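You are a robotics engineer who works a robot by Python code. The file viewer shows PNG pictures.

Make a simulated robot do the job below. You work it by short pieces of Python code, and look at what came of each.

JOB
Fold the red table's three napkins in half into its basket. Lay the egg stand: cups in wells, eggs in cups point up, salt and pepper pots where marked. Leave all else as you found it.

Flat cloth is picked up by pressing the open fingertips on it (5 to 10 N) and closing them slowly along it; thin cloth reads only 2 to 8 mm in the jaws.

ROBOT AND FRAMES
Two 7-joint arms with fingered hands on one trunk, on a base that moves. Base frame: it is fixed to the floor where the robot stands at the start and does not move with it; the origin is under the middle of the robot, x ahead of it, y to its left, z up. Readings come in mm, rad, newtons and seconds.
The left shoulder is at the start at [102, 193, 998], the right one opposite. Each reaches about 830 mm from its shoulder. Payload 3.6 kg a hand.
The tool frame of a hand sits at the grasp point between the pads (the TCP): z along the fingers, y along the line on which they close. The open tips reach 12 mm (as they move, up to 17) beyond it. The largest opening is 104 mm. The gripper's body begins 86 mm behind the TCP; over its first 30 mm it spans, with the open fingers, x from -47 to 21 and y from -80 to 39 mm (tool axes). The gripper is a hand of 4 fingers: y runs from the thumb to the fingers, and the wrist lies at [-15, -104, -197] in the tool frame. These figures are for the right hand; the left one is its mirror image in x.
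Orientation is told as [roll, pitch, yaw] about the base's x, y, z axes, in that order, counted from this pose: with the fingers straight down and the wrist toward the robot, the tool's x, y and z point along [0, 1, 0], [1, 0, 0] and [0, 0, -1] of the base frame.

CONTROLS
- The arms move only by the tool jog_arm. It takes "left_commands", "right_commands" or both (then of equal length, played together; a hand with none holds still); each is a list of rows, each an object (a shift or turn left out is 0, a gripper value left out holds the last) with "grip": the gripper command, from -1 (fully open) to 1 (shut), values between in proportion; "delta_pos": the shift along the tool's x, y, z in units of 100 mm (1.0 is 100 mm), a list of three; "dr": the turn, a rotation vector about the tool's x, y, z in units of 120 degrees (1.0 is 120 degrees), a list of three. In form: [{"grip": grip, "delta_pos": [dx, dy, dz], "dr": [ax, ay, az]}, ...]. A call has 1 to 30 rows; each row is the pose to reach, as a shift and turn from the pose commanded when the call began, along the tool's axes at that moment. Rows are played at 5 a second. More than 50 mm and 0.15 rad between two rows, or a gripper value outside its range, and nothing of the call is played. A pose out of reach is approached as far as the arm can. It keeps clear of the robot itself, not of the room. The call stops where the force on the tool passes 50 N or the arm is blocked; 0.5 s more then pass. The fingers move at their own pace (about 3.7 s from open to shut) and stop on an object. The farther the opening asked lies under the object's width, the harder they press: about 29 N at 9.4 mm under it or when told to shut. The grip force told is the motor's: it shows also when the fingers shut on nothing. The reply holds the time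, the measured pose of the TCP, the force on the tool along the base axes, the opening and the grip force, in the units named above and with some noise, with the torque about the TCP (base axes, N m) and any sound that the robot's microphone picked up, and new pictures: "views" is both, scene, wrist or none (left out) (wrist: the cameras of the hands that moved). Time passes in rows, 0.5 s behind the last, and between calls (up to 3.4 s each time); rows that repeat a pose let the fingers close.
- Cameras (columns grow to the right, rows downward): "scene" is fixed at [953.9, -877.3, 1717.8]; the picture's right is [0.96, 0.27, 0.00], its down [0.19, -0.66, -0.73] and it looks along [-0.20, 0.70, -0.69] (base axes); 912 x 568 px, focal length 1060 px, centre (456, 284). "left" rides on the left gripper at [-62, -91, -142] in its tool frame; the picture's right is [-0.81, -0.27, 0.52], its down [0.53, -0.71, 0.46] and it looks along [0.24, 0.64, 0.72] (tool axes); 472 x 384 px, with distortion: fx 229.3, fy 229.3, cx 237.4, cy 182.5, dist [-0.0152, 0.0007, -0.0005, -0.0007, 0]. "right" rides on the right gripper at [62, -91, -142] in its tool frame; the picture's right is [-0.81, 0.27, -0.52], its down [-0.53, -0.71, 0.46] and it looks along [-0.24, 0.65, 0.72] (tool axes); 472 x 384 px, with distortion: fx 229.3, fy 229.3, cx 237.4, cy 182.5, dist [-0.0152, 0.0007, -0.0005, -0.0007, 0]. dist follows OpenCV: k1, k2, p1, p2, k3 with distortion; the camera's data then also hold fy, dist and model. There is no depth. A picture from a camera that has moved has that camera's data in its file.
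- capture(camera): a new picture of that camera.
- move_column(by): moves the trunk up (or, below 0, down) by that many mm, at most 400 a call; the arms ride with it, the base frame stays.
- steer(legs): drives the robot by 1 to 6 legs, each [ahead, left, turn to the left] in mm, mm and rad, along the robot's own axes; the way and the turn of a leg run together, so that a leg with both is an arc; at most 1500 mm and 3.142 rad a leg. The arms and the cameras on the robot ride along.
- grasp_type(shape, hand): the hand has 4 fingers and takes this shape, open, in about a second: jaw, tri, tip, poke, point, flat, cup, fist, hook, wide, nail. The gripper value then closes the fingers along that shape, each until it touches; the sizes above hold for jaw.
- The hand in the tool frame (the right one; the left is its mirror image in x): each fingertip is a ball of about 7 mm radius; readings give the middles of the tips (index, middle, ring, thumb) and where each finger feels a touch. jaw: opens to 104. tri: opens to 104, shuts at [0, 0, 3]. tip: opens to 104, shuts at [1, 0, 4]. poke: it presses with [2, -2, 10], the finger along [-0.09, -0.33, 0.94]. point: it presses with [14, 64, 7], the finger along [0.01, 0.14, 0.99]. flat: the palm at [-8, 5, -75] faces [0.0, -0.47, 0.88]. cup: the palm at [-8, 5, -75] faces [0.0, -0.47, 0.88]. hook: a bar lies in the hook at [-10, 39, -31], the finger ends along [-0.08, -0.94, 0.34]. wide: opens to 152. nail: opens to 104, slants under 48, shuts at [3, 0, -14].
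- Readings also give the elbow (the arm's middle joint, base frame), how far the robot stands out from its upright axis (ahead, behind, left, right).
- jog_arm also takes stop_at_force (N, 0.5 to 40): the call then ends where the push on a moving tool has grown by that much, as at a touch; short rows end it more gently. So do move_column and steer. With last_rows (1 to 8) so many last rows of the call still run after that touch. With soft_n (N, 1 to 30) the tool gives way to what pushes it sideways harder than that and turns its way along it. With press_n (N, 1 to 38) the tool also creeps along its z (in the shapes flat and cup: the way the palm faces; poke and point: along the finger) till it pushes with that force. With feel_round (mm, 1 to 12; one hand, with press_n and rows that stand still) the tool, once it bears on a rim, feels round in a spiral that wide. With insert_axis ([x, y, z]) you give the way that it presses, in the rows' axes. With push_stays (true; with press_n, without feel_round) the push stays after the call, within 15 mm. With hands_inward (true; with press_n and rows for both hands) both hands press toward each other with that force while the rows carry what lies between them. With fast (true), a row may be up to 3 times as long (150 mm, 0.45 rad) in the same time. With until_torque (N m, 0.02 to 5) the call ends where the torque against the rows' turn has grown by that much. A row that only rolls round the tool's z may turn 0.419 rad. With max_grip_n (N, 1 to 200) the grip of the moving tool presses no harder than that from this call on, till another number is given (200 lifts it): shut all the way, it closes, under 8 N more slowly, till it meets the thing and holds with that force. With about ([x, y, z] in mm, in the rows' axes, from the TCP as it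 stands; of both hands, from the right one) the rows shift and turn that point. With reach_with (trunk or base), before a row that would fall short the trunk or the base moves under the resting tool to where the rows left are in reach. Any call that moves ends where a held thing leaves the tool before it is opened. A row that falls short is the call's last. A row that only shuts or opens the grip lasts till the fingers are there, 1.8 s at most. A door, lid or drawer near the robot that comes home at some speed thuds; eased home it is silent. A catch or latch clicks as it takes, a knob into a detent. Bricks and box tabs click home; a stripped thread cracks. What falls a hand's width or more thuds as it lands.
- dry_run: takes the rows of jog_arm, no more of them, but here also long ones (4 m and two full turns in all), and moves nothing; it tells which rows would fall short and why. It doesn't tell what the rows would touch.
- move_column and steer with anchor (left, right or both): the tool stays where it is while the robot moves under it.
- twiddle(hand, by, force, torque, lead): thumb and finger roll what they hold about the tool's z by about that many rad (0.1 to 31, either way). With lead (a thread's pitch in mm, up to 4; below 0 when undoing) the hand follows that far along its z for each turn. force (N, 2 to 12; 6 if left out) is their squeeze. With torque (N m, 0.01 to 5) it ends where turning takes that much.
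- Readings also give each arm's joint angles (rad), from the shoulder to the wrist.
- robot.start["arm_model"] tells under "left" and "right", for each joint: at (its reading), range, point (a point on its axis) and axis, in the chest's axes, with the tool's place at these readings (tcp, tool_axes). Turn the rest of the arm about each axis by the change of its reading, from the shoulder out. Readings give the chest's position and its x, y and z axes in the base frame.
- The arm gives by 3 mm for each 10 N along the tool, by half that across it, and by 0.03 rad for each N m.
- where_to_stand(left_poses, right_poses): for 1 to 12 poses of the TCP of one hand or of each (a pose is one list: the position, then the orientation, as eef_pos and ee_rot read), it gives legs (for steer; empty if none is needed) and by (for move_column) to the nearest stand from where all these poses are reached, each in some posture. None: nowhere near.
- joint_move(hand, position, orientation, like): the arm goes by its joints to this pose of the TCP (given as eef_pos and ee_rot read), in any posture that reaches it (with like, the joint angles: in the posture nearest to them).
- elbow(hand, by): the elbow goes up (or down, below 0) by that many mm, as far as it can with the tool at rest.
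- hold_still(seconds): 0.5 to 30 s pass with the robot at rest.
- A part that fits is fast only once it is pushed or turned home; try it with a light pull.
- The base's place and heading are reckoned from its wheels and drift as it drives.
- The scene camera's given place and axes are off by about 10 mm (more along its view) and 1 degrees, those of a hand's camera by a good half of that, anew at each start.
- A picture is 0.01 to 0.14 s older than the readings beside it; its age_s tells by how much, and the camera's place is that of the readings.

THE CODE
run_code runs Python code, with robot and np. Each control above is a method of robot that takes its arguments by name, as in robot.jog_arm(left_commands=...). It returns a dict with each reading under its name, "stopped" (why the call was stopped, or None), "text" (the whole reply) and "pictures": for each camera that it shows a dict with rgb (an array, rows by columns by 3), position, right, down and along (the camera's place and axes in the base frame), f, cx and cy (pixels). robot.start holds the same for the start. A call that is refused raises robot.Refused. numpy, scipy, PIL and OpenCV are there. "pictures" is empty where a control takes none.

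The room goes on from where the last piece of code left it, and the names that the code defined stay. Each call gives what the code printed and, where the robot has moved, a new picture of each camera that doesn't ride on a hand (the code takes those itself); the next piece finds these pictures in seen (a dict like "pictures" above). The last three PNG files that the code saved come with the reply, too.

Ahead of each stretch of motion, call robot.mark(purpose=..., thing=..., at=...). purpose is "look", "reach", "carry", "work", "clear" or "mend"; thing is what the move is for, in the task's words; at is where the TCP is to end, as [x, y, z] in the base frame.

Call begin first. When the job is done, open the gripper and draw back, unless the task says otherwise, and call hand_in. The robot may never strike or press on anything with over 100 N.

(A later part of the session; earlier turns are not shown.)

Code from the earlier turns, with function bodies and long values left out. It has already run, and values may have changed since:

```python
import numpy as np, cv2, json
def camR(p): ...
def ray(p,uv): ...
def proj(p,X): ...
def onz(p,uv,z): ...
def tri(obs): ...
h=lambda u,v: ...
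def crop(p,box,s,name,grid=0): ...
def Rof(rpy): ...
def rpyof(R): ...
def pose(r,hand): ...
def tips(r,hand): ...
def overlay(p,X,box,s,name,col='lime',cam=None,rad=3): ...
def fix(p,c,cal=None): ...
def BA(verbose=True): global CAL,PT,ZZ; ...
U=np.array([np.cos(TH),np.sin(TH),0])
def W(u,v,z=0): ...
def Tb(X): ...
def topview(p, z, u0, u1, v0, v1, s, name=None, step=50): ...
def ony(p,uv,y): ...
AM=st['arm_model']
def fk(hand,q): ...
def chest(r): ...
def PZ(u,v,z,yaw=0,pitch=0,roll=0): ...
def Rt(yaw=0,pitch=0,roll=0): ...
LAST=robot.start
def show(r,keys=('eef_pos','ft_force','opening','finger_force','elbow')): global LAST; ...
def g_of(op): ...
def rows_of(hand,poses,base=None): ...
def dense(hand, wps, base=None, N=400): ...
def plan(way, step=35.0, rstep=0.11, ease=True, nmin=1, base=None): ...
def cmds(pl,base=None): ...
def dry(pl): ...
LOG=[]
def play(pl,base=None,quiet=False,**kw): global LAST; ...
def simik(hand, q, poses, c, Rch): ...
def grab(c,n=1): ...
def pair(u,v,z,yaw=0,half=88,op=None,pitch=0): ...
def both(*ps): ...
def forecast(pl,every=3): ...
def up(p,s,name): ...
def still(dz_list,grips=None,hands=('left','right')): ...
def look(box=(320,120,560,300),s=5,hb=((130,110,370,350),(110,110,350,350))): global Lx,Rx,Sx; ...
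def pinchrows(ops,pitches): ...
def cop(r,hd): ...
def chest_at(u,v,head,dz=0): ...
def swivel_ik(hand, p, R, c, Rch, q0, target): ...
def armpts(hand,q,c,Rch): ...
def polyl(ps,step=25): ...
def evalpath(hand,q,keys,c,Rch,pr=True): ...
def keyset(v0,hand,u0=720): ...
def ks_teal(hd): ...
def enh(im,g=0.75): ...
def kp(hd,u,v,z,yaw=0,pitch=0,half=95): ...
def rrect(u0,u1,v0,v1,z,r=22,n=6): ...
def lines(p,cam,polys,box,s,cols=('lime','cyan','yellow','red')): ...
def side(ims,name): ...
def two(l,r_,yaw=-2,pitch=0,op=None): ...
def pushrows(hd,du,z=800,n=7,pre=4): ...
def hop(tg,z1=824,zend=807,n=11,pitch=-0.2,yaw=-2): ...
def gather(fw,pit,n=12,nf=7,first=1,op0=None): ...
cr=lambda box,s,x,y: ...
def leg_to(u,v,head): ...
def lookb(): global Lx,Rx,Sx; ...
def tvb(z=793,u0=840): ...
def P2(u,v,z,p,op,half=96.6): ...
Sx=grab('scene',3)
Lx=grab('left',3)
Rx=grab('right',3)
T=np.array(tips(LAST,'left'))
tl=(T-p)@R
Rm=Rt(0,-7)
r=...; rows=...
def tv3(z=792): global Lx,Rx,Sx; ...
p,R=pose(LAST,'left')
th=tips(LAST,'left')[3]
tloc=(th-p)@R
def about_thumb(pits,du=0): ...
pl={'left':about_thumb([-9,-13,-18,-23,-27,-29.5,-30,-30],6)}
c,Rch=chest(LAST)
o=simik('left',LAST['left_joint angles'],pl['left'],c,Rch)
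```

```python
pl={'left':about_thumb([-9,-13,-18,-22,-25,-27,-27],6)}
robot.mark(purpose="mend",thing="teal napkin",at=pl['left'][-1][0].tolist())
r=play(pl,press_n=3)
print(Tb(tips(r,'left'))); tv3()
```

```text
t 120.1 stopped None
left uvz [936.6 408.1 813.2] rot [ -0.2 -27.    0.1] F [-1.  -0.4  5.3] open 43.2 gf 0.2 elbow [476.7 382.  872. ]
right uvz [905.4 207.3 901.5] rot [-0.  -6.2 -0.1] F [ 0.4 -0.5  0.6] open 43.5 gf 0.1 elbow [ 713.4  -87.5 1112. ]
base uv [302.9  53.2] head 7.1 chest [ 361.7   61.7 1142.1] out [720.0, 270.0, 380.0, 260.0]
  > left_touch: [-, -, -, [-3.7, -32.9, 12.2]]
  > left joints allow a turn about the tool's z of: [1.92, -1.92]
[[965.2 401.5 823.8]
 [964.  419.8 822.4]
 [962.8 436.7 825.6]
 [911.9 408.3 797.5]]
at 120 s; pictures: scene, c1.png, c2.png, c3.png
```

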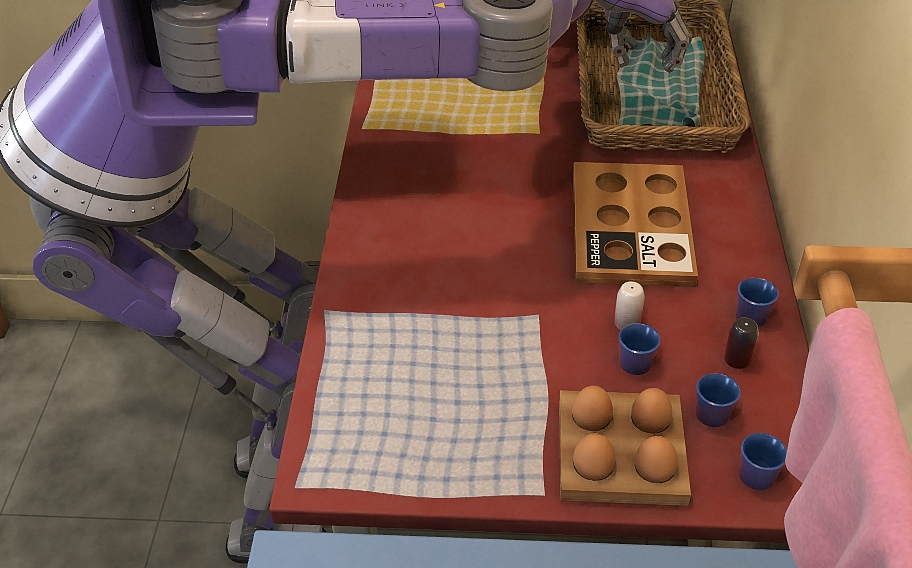

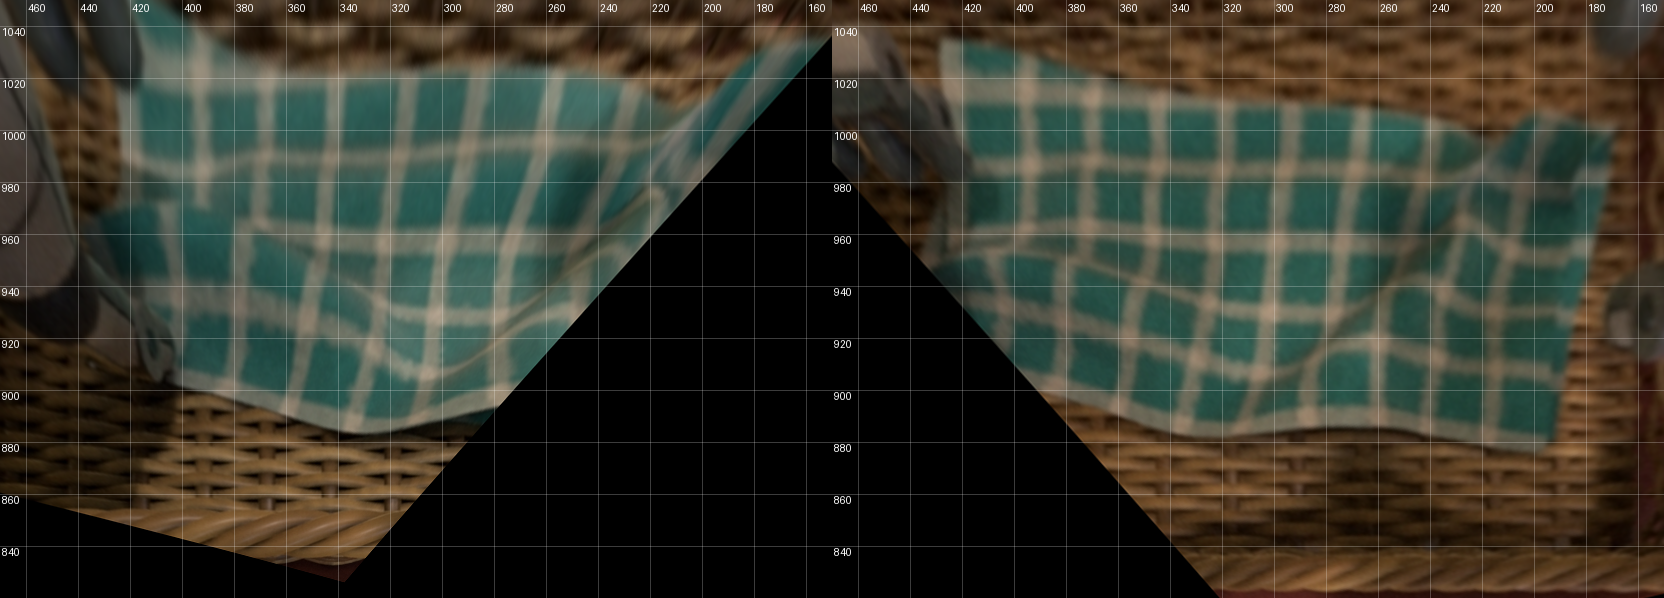

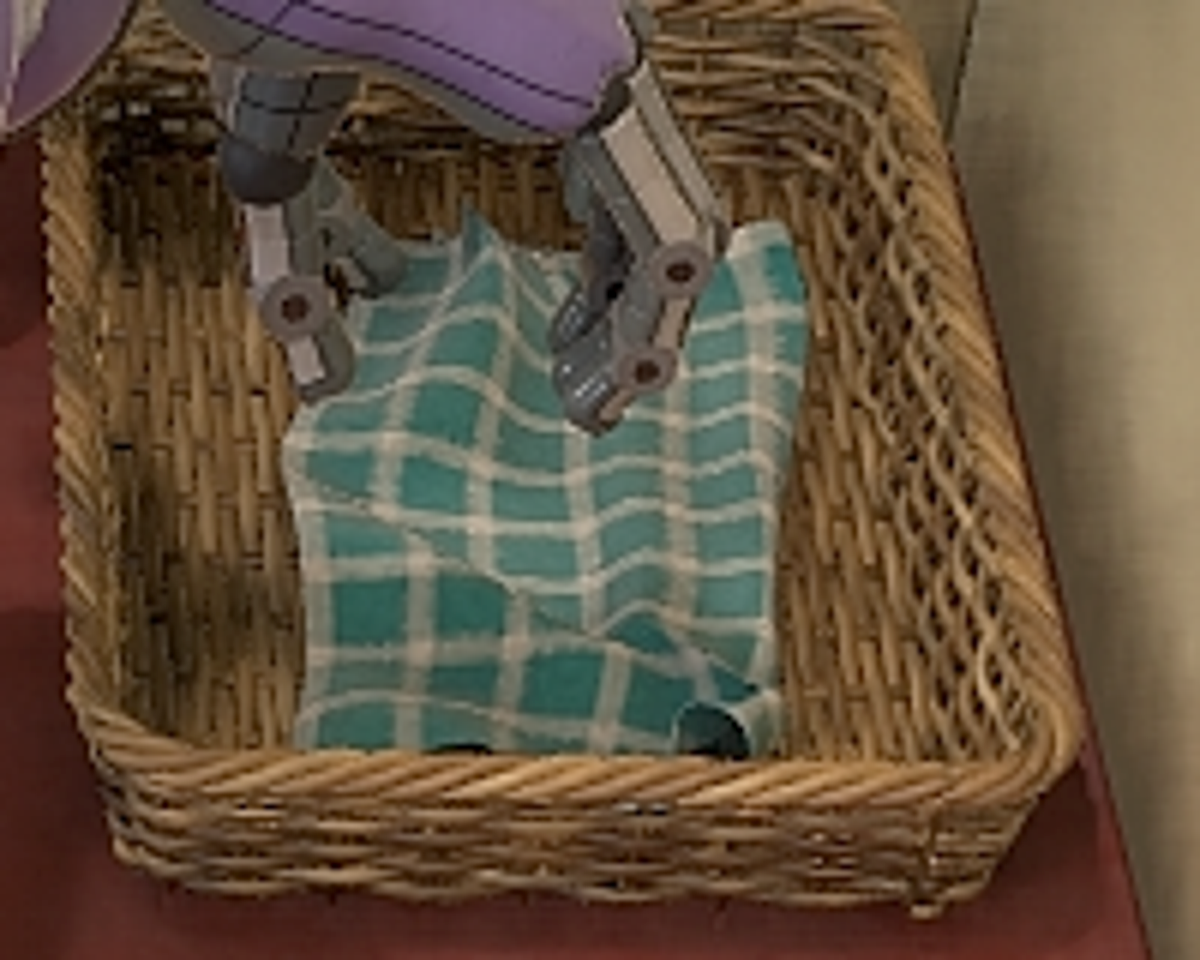

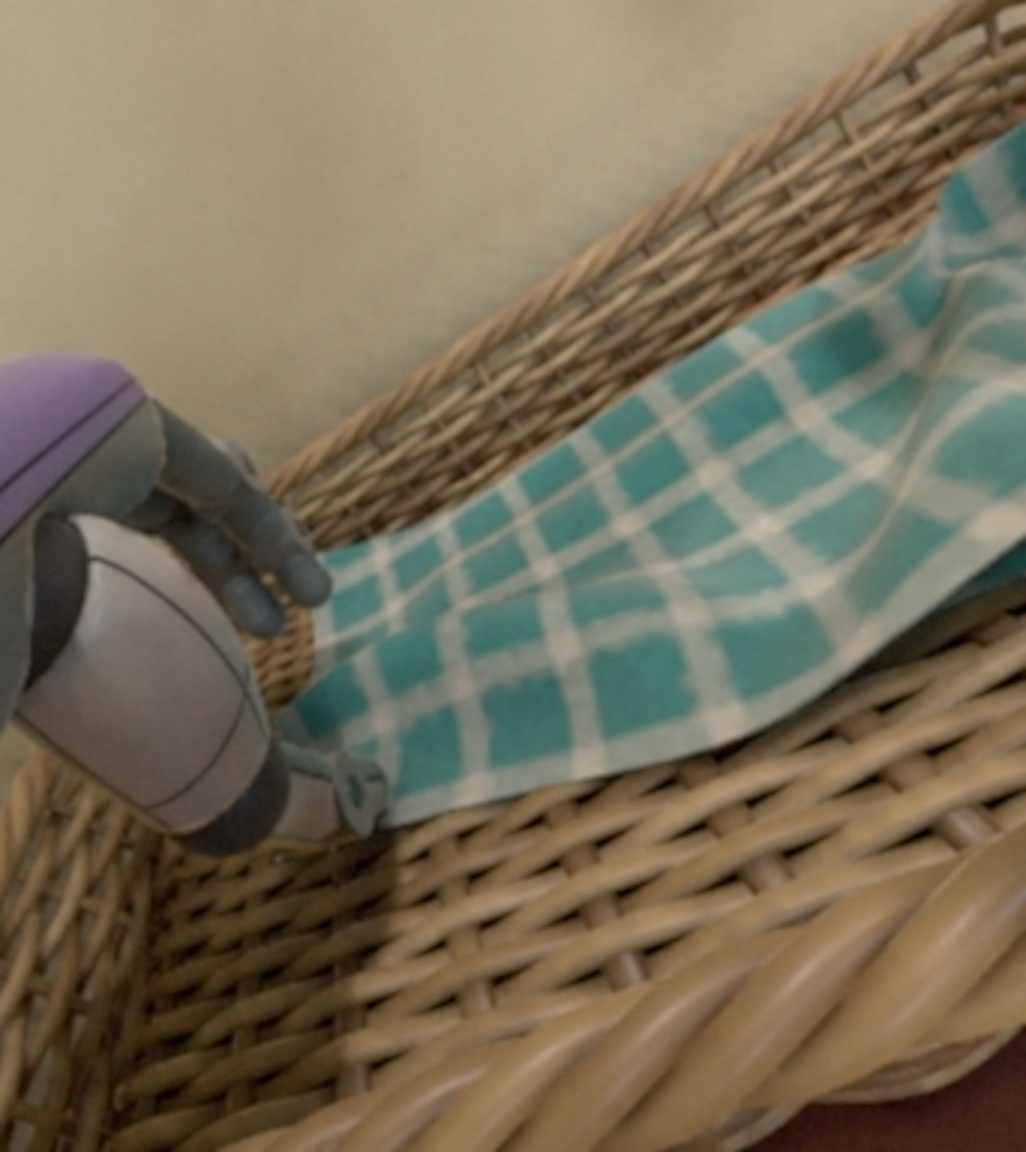

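```python
seen_=set()
for r_ in LOG:
    if 'left_fingertips' in r_:
        F=abs(r_['left_ft_force'][2])
        print(round(r_['time'],1),r_['left_opening'],'Fz',round(F,1),np.array(r_['left_fingertips'])[[0,1,3]][:,1:].round(1).tolist())
```

```text
5.8 51.6 Fz 0.0 [[32.5, 3.9], [33.1, 4.2], [-34.0, 3.1]]
14.9 104.0 Fz 0.0 [[59.5, 3.5], [58.6, 4.3], [-58.8, 1.9]]
27.8 68.3 Fz 0.3 [[43.2, 3.6], [41.1, 4.1], [-40.2, 3.0]]
31.3 26.2 Fz 0.2 [[20.1, 4.4], [20.4, 3.3], [-20.4, 2.2]]
44.9 61.3 Fz 0.4 [[37.9, 4.5], [38.0, 3.3], [-40.1, 3.5]]
57.8 3.8 Fz 0.5 [[3.9, 4.6], [4.1, 3.8], [-9.6, 2.1]]
62.0 3.8 Fz 0.2 [[3.9, 4.6], [4.1, 3.8], [-9.6, 2.1]]
66.9 33.8 Fz 0.1 [[24.3, 5.1], [24.1, 4.0], [-25.0, 1.9]]
70.9 34.6 Fz 6.2 [[24.6, 3.4], [24.1, 4.0], [-25.0, 1.9]]
73.7 90.5 Fz 0.2 [[52.4, 3.7], [51.9, 3.9], [-52.8, 2.4]]
76.6 89.6 Fz 4.9 [[52.4, 3.7], [51.5, 4.2], [-52.8, 2.4]]
80.6 38.3 Fz 0.2 [[25.9, 4.0], [26.8, 3.6], [-27.6, 2.5]]
89.2 0.8 Fz 0.2 [[-3.4, 1.2], [-1.8, 2.6], [-13.2, 1.4]]
97.8 1.1 Fz 2.2 [[-3.4, 1.2], [-1.2, 3.9], [-12.8, 0.9]]
100.2 1.1 Fz 1.5 [[-3.4, 1.2], [-1.9, 3.6], [-12.0, 1.5]]
103.7 1.1 Fz 0.4 [[-2.9, 2.2], [-1.9, 3.6], [-13.0, 1.1]]
108.2 1.1 Fz 0.2 [[-4.6, 2.2], [-1.9, 3.6], [-11.9, 0.5]]
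110.9 42.7 Fz 0.2 [[29.4, 5.0], [29.7, 3.9], [-29.4, 2.6]]
112.1 42.9 Fz 0.0 [[29.4, 5.0], [29.7, 3.9], [-29.4, 2.6]]
114.2 43.2 Fz 3.5 [[29.4, 5.0], [27.5, 4.4], [-29.4, 2.6]]
115.6 44.3 Fz 1.5 [[30.3, 3.6], [28.6, 4.2], [-29.2, 2.8]]
118.2 44.8 Fz 2.4 [[30.3, 3.6], [28.6, 4.2], [-29.2, 2.8]]
120.1 43.2 Fz 5.3 [[30.3, 3.6], [28.6, 4.2], [-29.2, 2.8]]
at 120 s; pictures: none, as the robot has not moved
```

```python
p,R=pose(LAST,'left'); th=tips(LAST,'left')[3]; tloc=(th-p)@R
pl={'left':about_thumb([-24,-18,-12,-7,-4,-2.5,-2,-2,-2],0)}
robot.mark(purpose="mend",thing="teal napkin",at=pl['left'][-1][0].tolist())
r=play(pl,press_n=6)
print(cop(r,'left'),Tb(tips(r,'left'))); tv3()
```

```text
t 122.4 stopped None
left uvz [940.3 408.2 799.8] rot [ 0.1 -1.9 -0. ] F [-0.8 -0.1  4.1] open 38.6 gf 2.5 elbow [551.5 384.6 924. ]
right uvz [905.5 207.4 901.3] rot [-0.  -6.2 -0.1] F [ 0.4 -0.3  0.9] open 43.5 gf 0.0 elbow [ 713.4  -87.5 1112. ]
base uv [302.9  53.2] head 7.1 chest [ 361.9   61.8 1142.1] out [740.0, 270.0, 370.0, 260.0]
  > left_touch: [-, -, -, [-4.5, -25.7, 11.6]]
  > left joints allow a turn about the tool's z of: [0.873, -1.571]
-30.3 [[964.4 401.8 797.7]
 [966.2 419.9 797.7]
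 [962.8 436.5 800.7]
 [916.2 407.7 797.2]]
at 122 s; pictures: scene, c1.png, c2.png, c3.png
```

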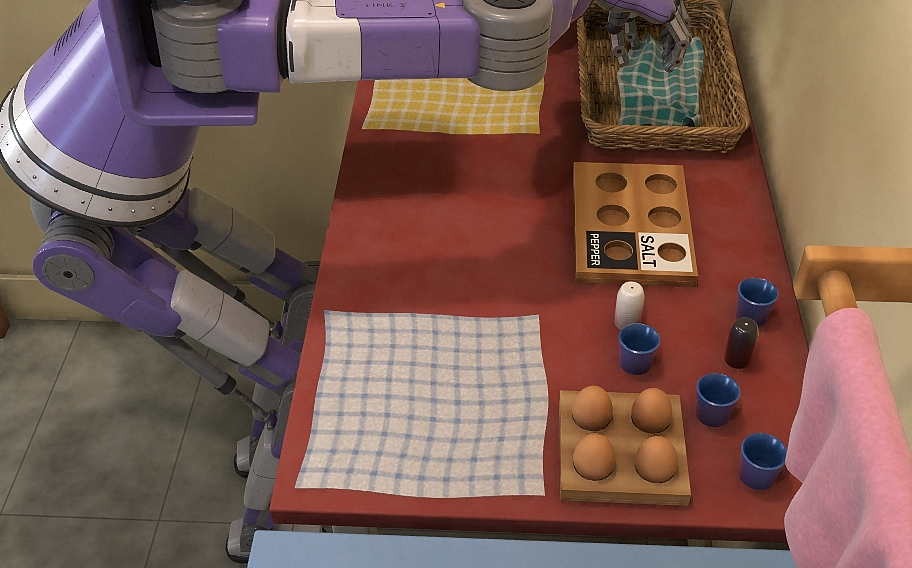

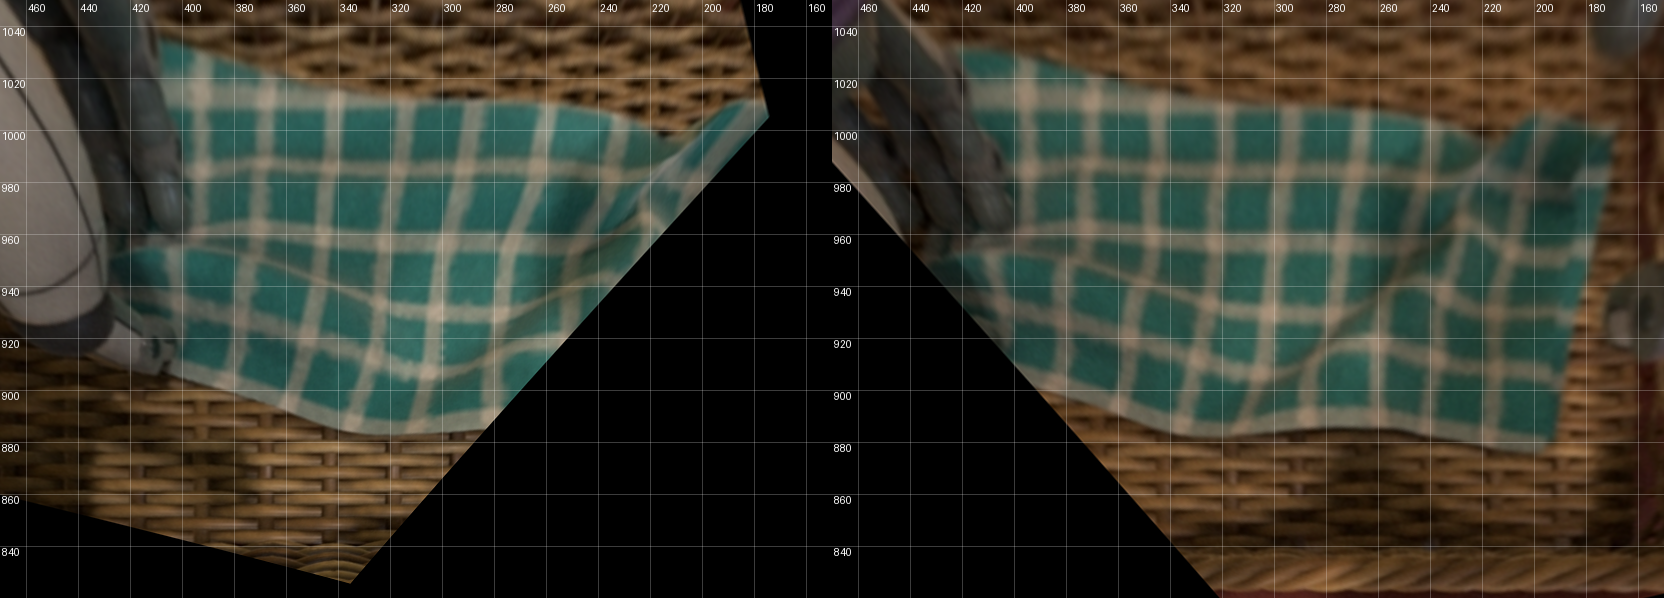

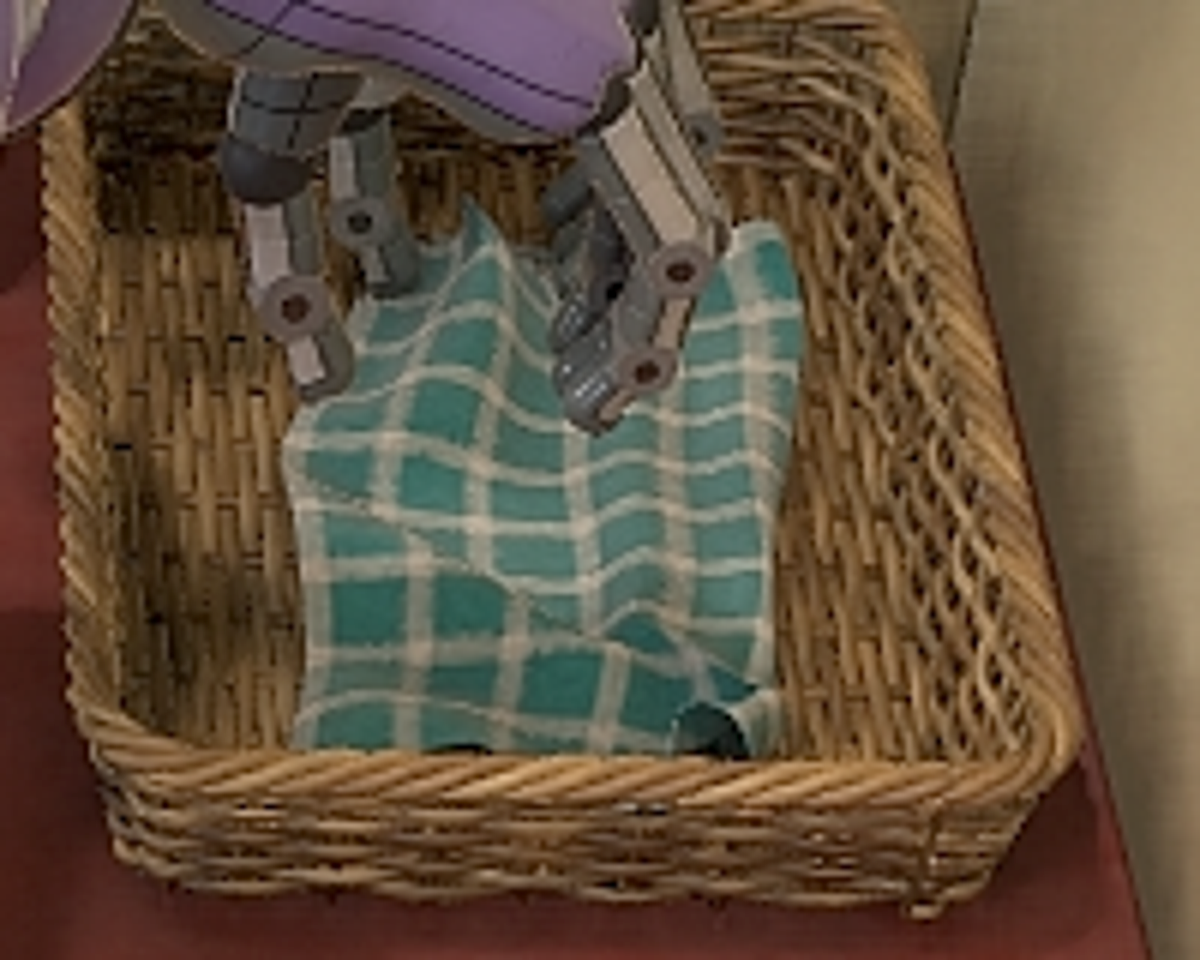

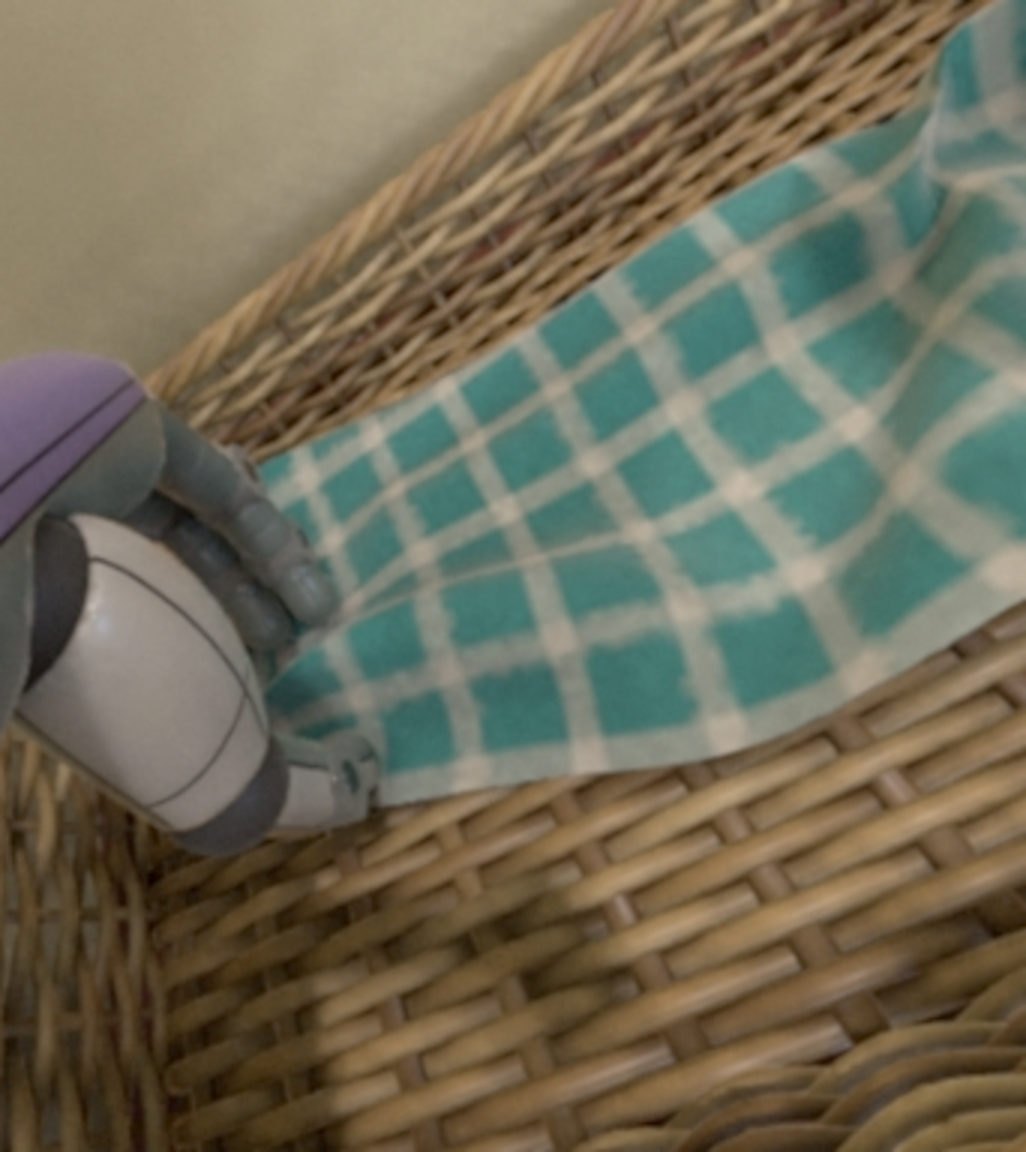

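```python
p,R=pose(LAST,'left'); a=Tb(p); R0_=Rt(0,0.4)
rows=[(W(a[0],a[1],a[2]-1.0),R0_,None)]*3+[(W(a[0]-35*s,a[1]+3*s,a[2]-1.0),R0_,None) for s in np.linspace(0,1,7)[1:]]
robot.mark(purpose="mend",thing="teal napkin",at=rows[-1][0].tolist())
r=play({'left':rows},press_n=7)
print(cop(r,'left'),Tb(tips(r,'left'))); tv3()
```

```text
t 124.7 stopped None
left uvz [907.7 411.  799.9] rot [-0.  -0.4 -0. ] F [ 2.  -0.6  6.7] open 37.5 gf 1.0 elbow [527.  394.6 910. ]
right uvz [905.6 207.2 901.3] rot [-0.  -6.2 -0.1] F [ 0.5 -0.5  0.9] open 43.5 gf 0.1 elbow [ 713.4  -87.5 1112. ]
base uv [302.9  53.2] head 7.1 chest [ 362.1   61.5 1142.1] out [710.0, 270.0, 380.0, 260.0]
  > left joints allow a turn about the tool's z of: [1.047, -1.745]
18.5 [[934.3 405.5 796.6]
 [932.4 421.3 797.3]
 [927.2 439.3 799.8]
 [882.2 410.5 796.4]]
at 125 s; pictures: scene, c1.png, c2.png, c3.png
```

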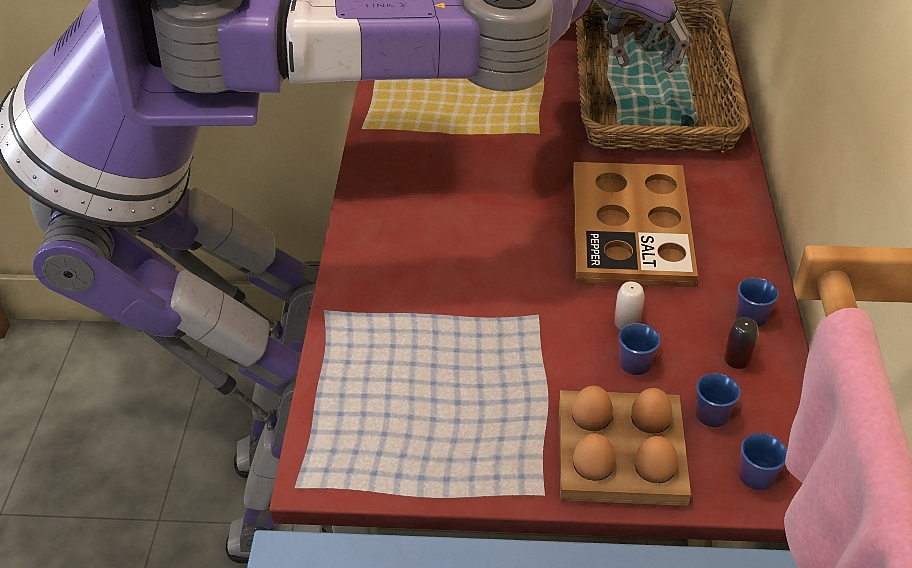

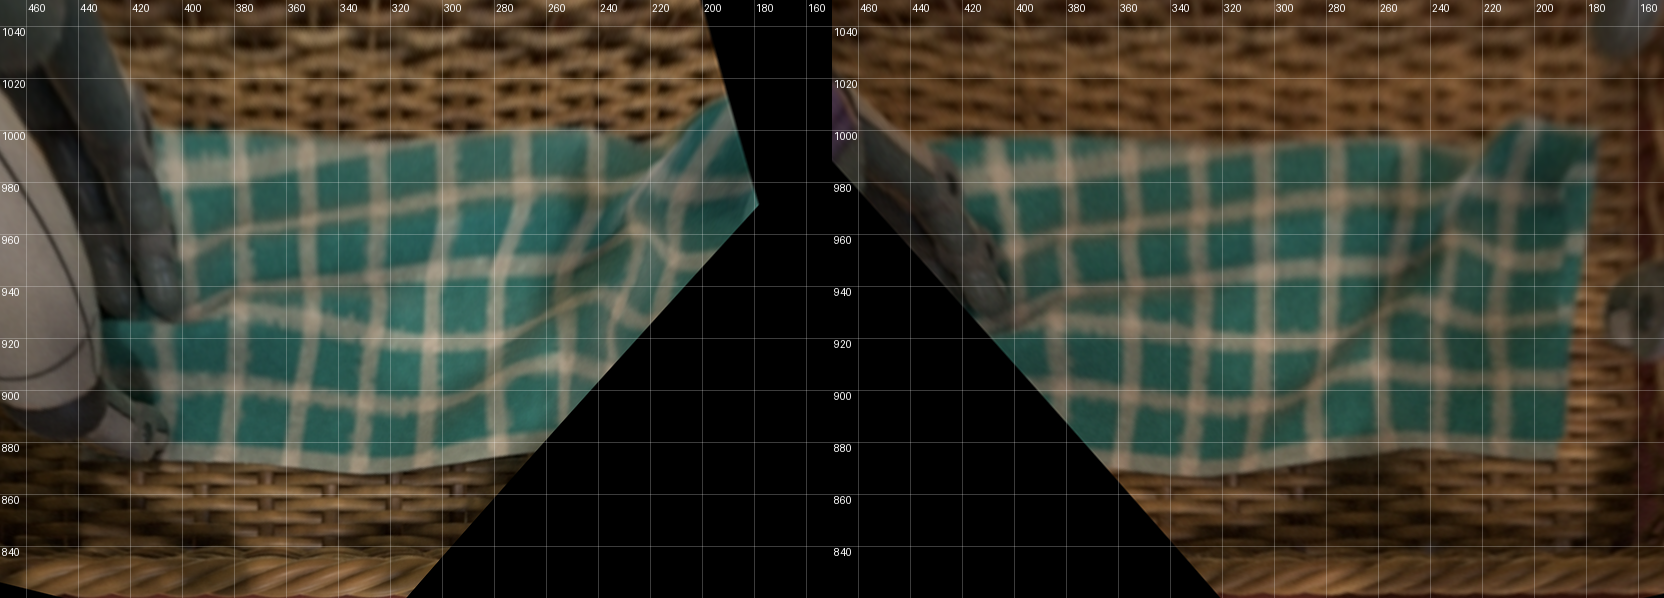

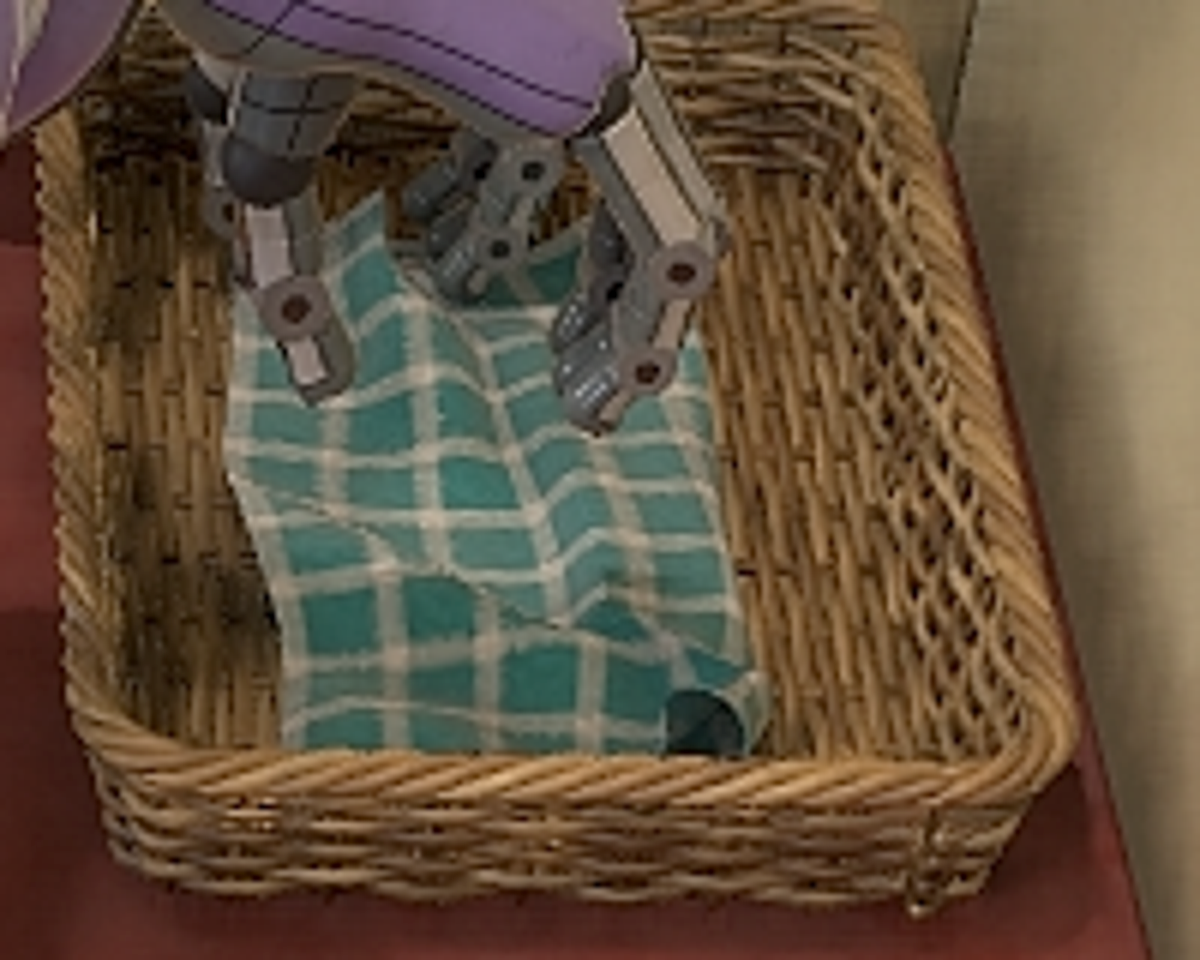

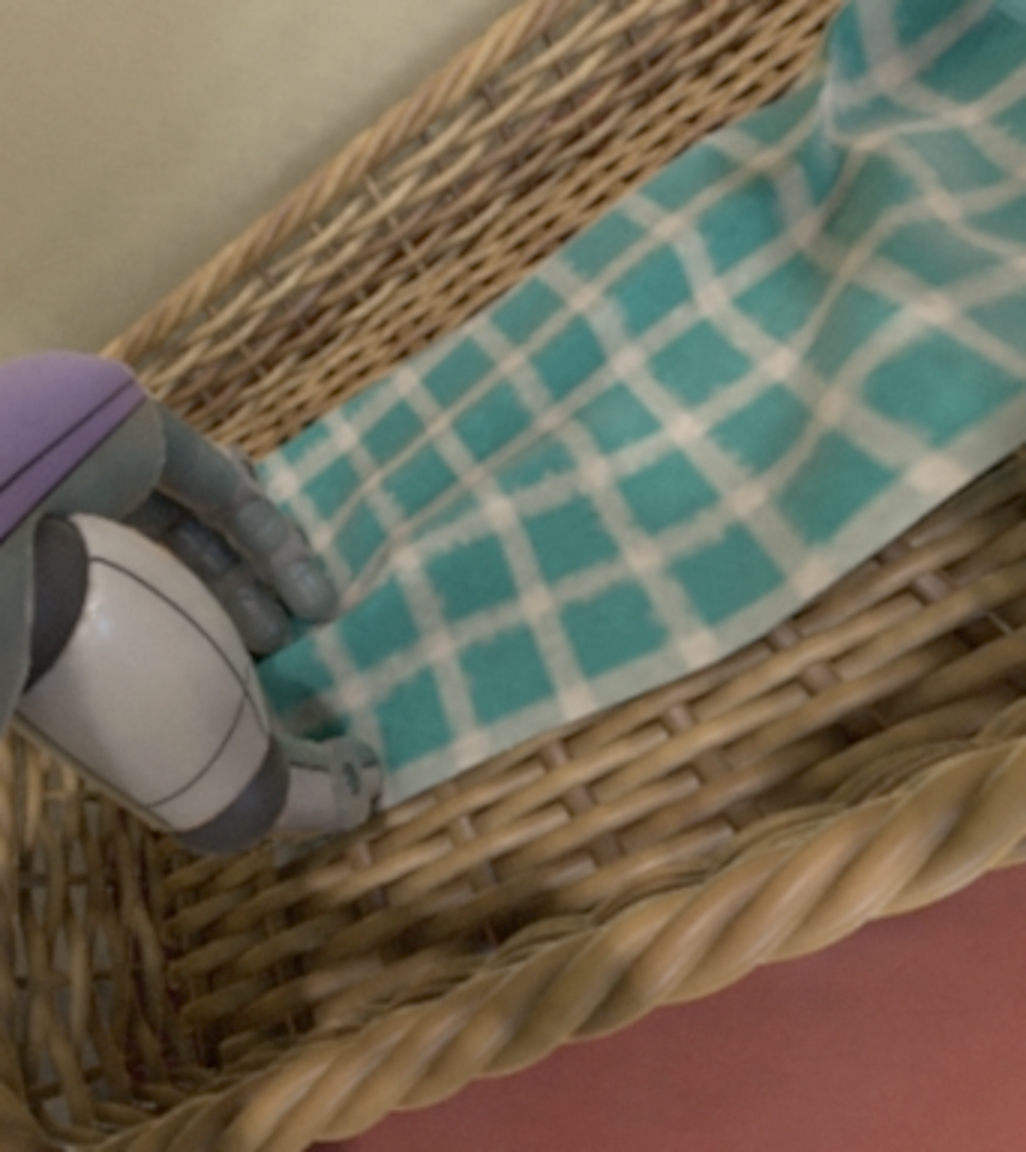

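```python
robot.mark(purpose="mend",thing="teal napkin",at=W(920,207,800).tolist())
Rr_=Rt(0,-0.3)
pl=plan({'right':[(W(916,207,850),Rt(0,-2),None),(W(920,207,805),Rr_,None)]},step=30)
r=play(pl,quiet=True)
if not r['stopped']:
    r=play({'right':[(W(920,207,801),Rr_,None)]*4},press_n=7)
    print('cop R',cop(r,'right'),'cop L',cop(r,'left'))
tv3()
```

```text
t 127.1 stopped None
left uvz [906.9 411.2 799.9] rot [-0.  -0.3 -0. ] F [ 1.9 -0.6  6.4] open 37.5 gf 0.8 elbow [527.3 395.5 910. ]
right uvz [920.1 207.6 800.4] rot [ 0.1 -0.3  0.2] F [ 0.4 -0.2  8.4] open 44.0 gf 0.2 elbow [ 702.   -66.2 1062. ]
base uv [302.9  53.2] head 7.1 chest [ 361.5   61.6 1142.2] out [710.0, 270.0, 380.0, 260.0]
  > right joints allow a turn about the tool's z of: [0.698, -0.873]
cop R -22.2 cop L 16.8
at 127 s; pictures: scene, c1.png, c2.png, c3.png
```

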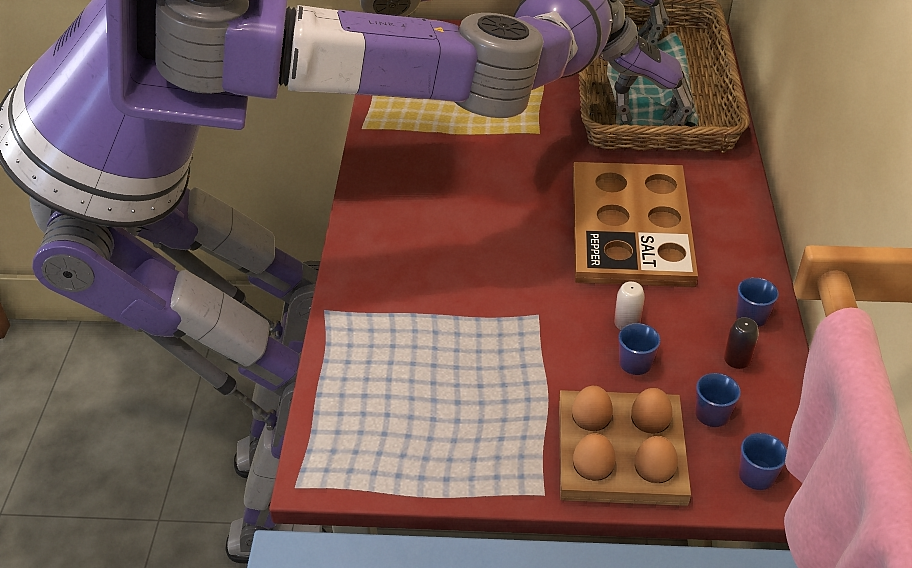

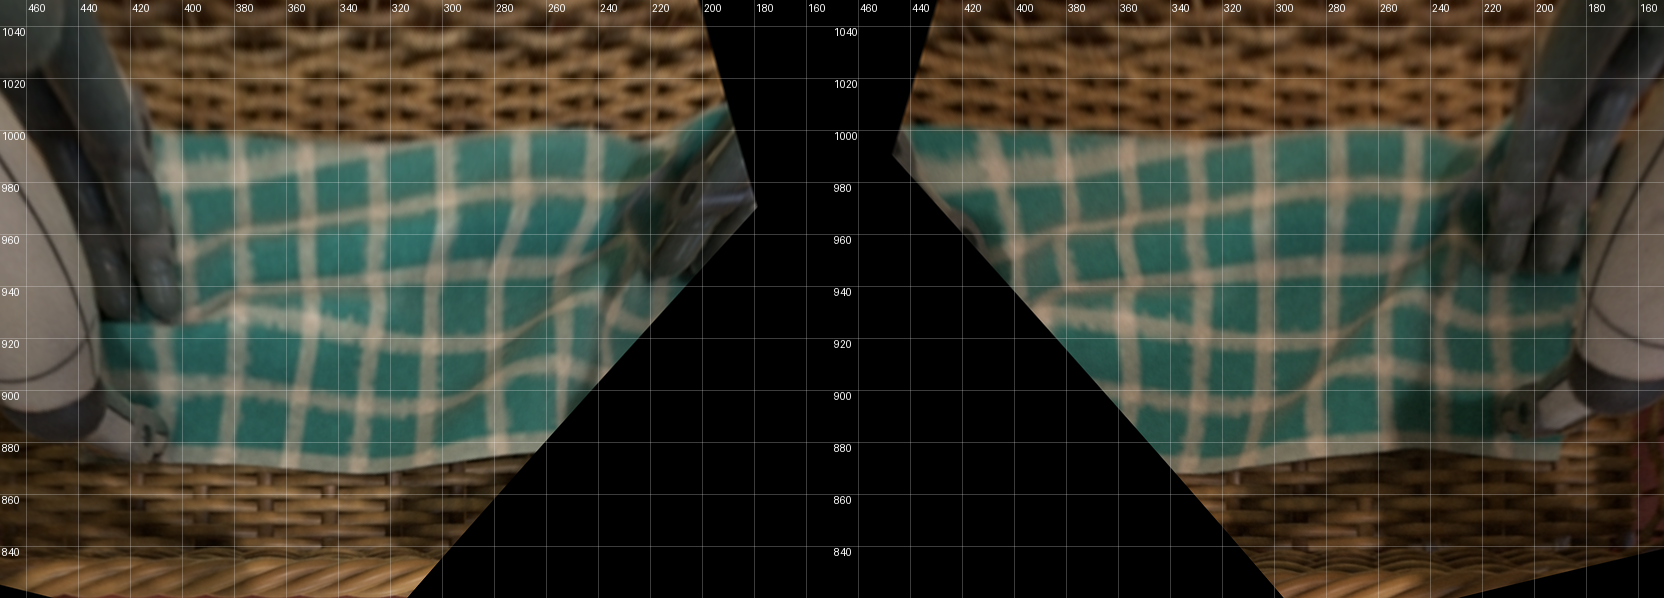

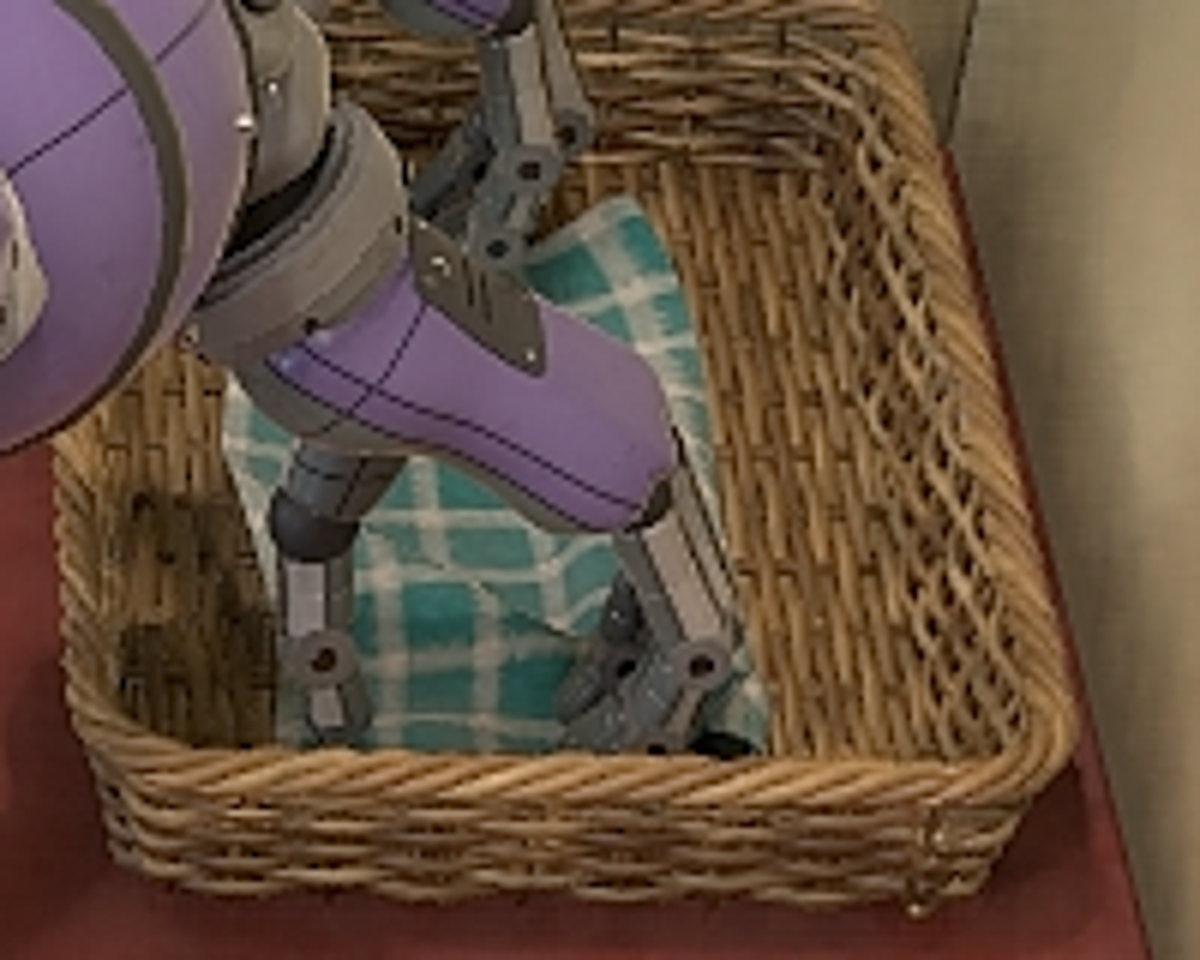

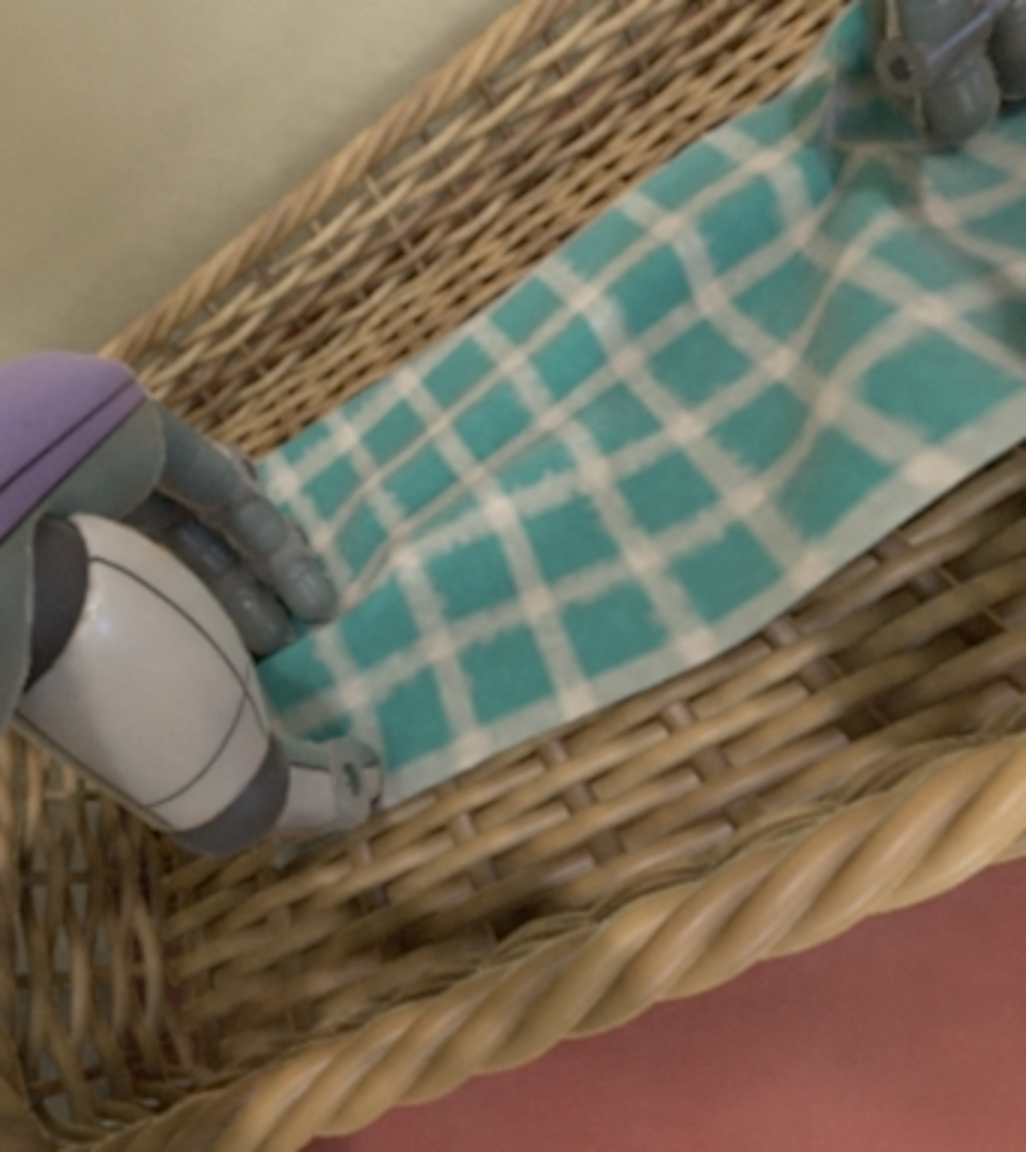

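```python
p,R=pose(LAST,'left'); a=Tb(p); R0_=Rt(0,-0.6)
rows=[(W(a[0]+7*s,a[1],a[2]),R0_,g_of(25)) for s in [.3,.7,1,1,1]]
robot.mark(purpose="mend",thing="teal napkin",at=rows[-1][0].tolist())
r=play({'left':rows},press_n=7)
print(cop(r,'left'),Tb(tips(r,'left'))); tv3()
```

```text
t 128.6 stopped None
left uvz [913.7 411.3 799.6] rot [ 0.  -0.6  0. ] F [1.1 0.3 7.6] open 22.7 gf 2.1 elbow [532.9 393.2 913. ]
right uvz [920.3 207.3 800.6] rot [ 0.1 -0.3  0. ] F [ 0.6 -0.7  8. ] open 44.6 gf 0.0 elbow [ 702.   -66.2 1062. ]
base uv [302.9  53.2] head 7.1 chest [ 361.3   61.5 1142.2] out [710.0, 270.0, 380.0, 260.0]
  > left joints allow a turn about the tool's z of: [1.047, -1.047]
15.1 [[931.3 404.8 796.4]
 [929.3 422.2 797.3]
 [926.4 438.4 799.1]
 [899.  411.9 796.8]]
at 129 s; pictures: scene, c1.png, c2.png, c3.png
```

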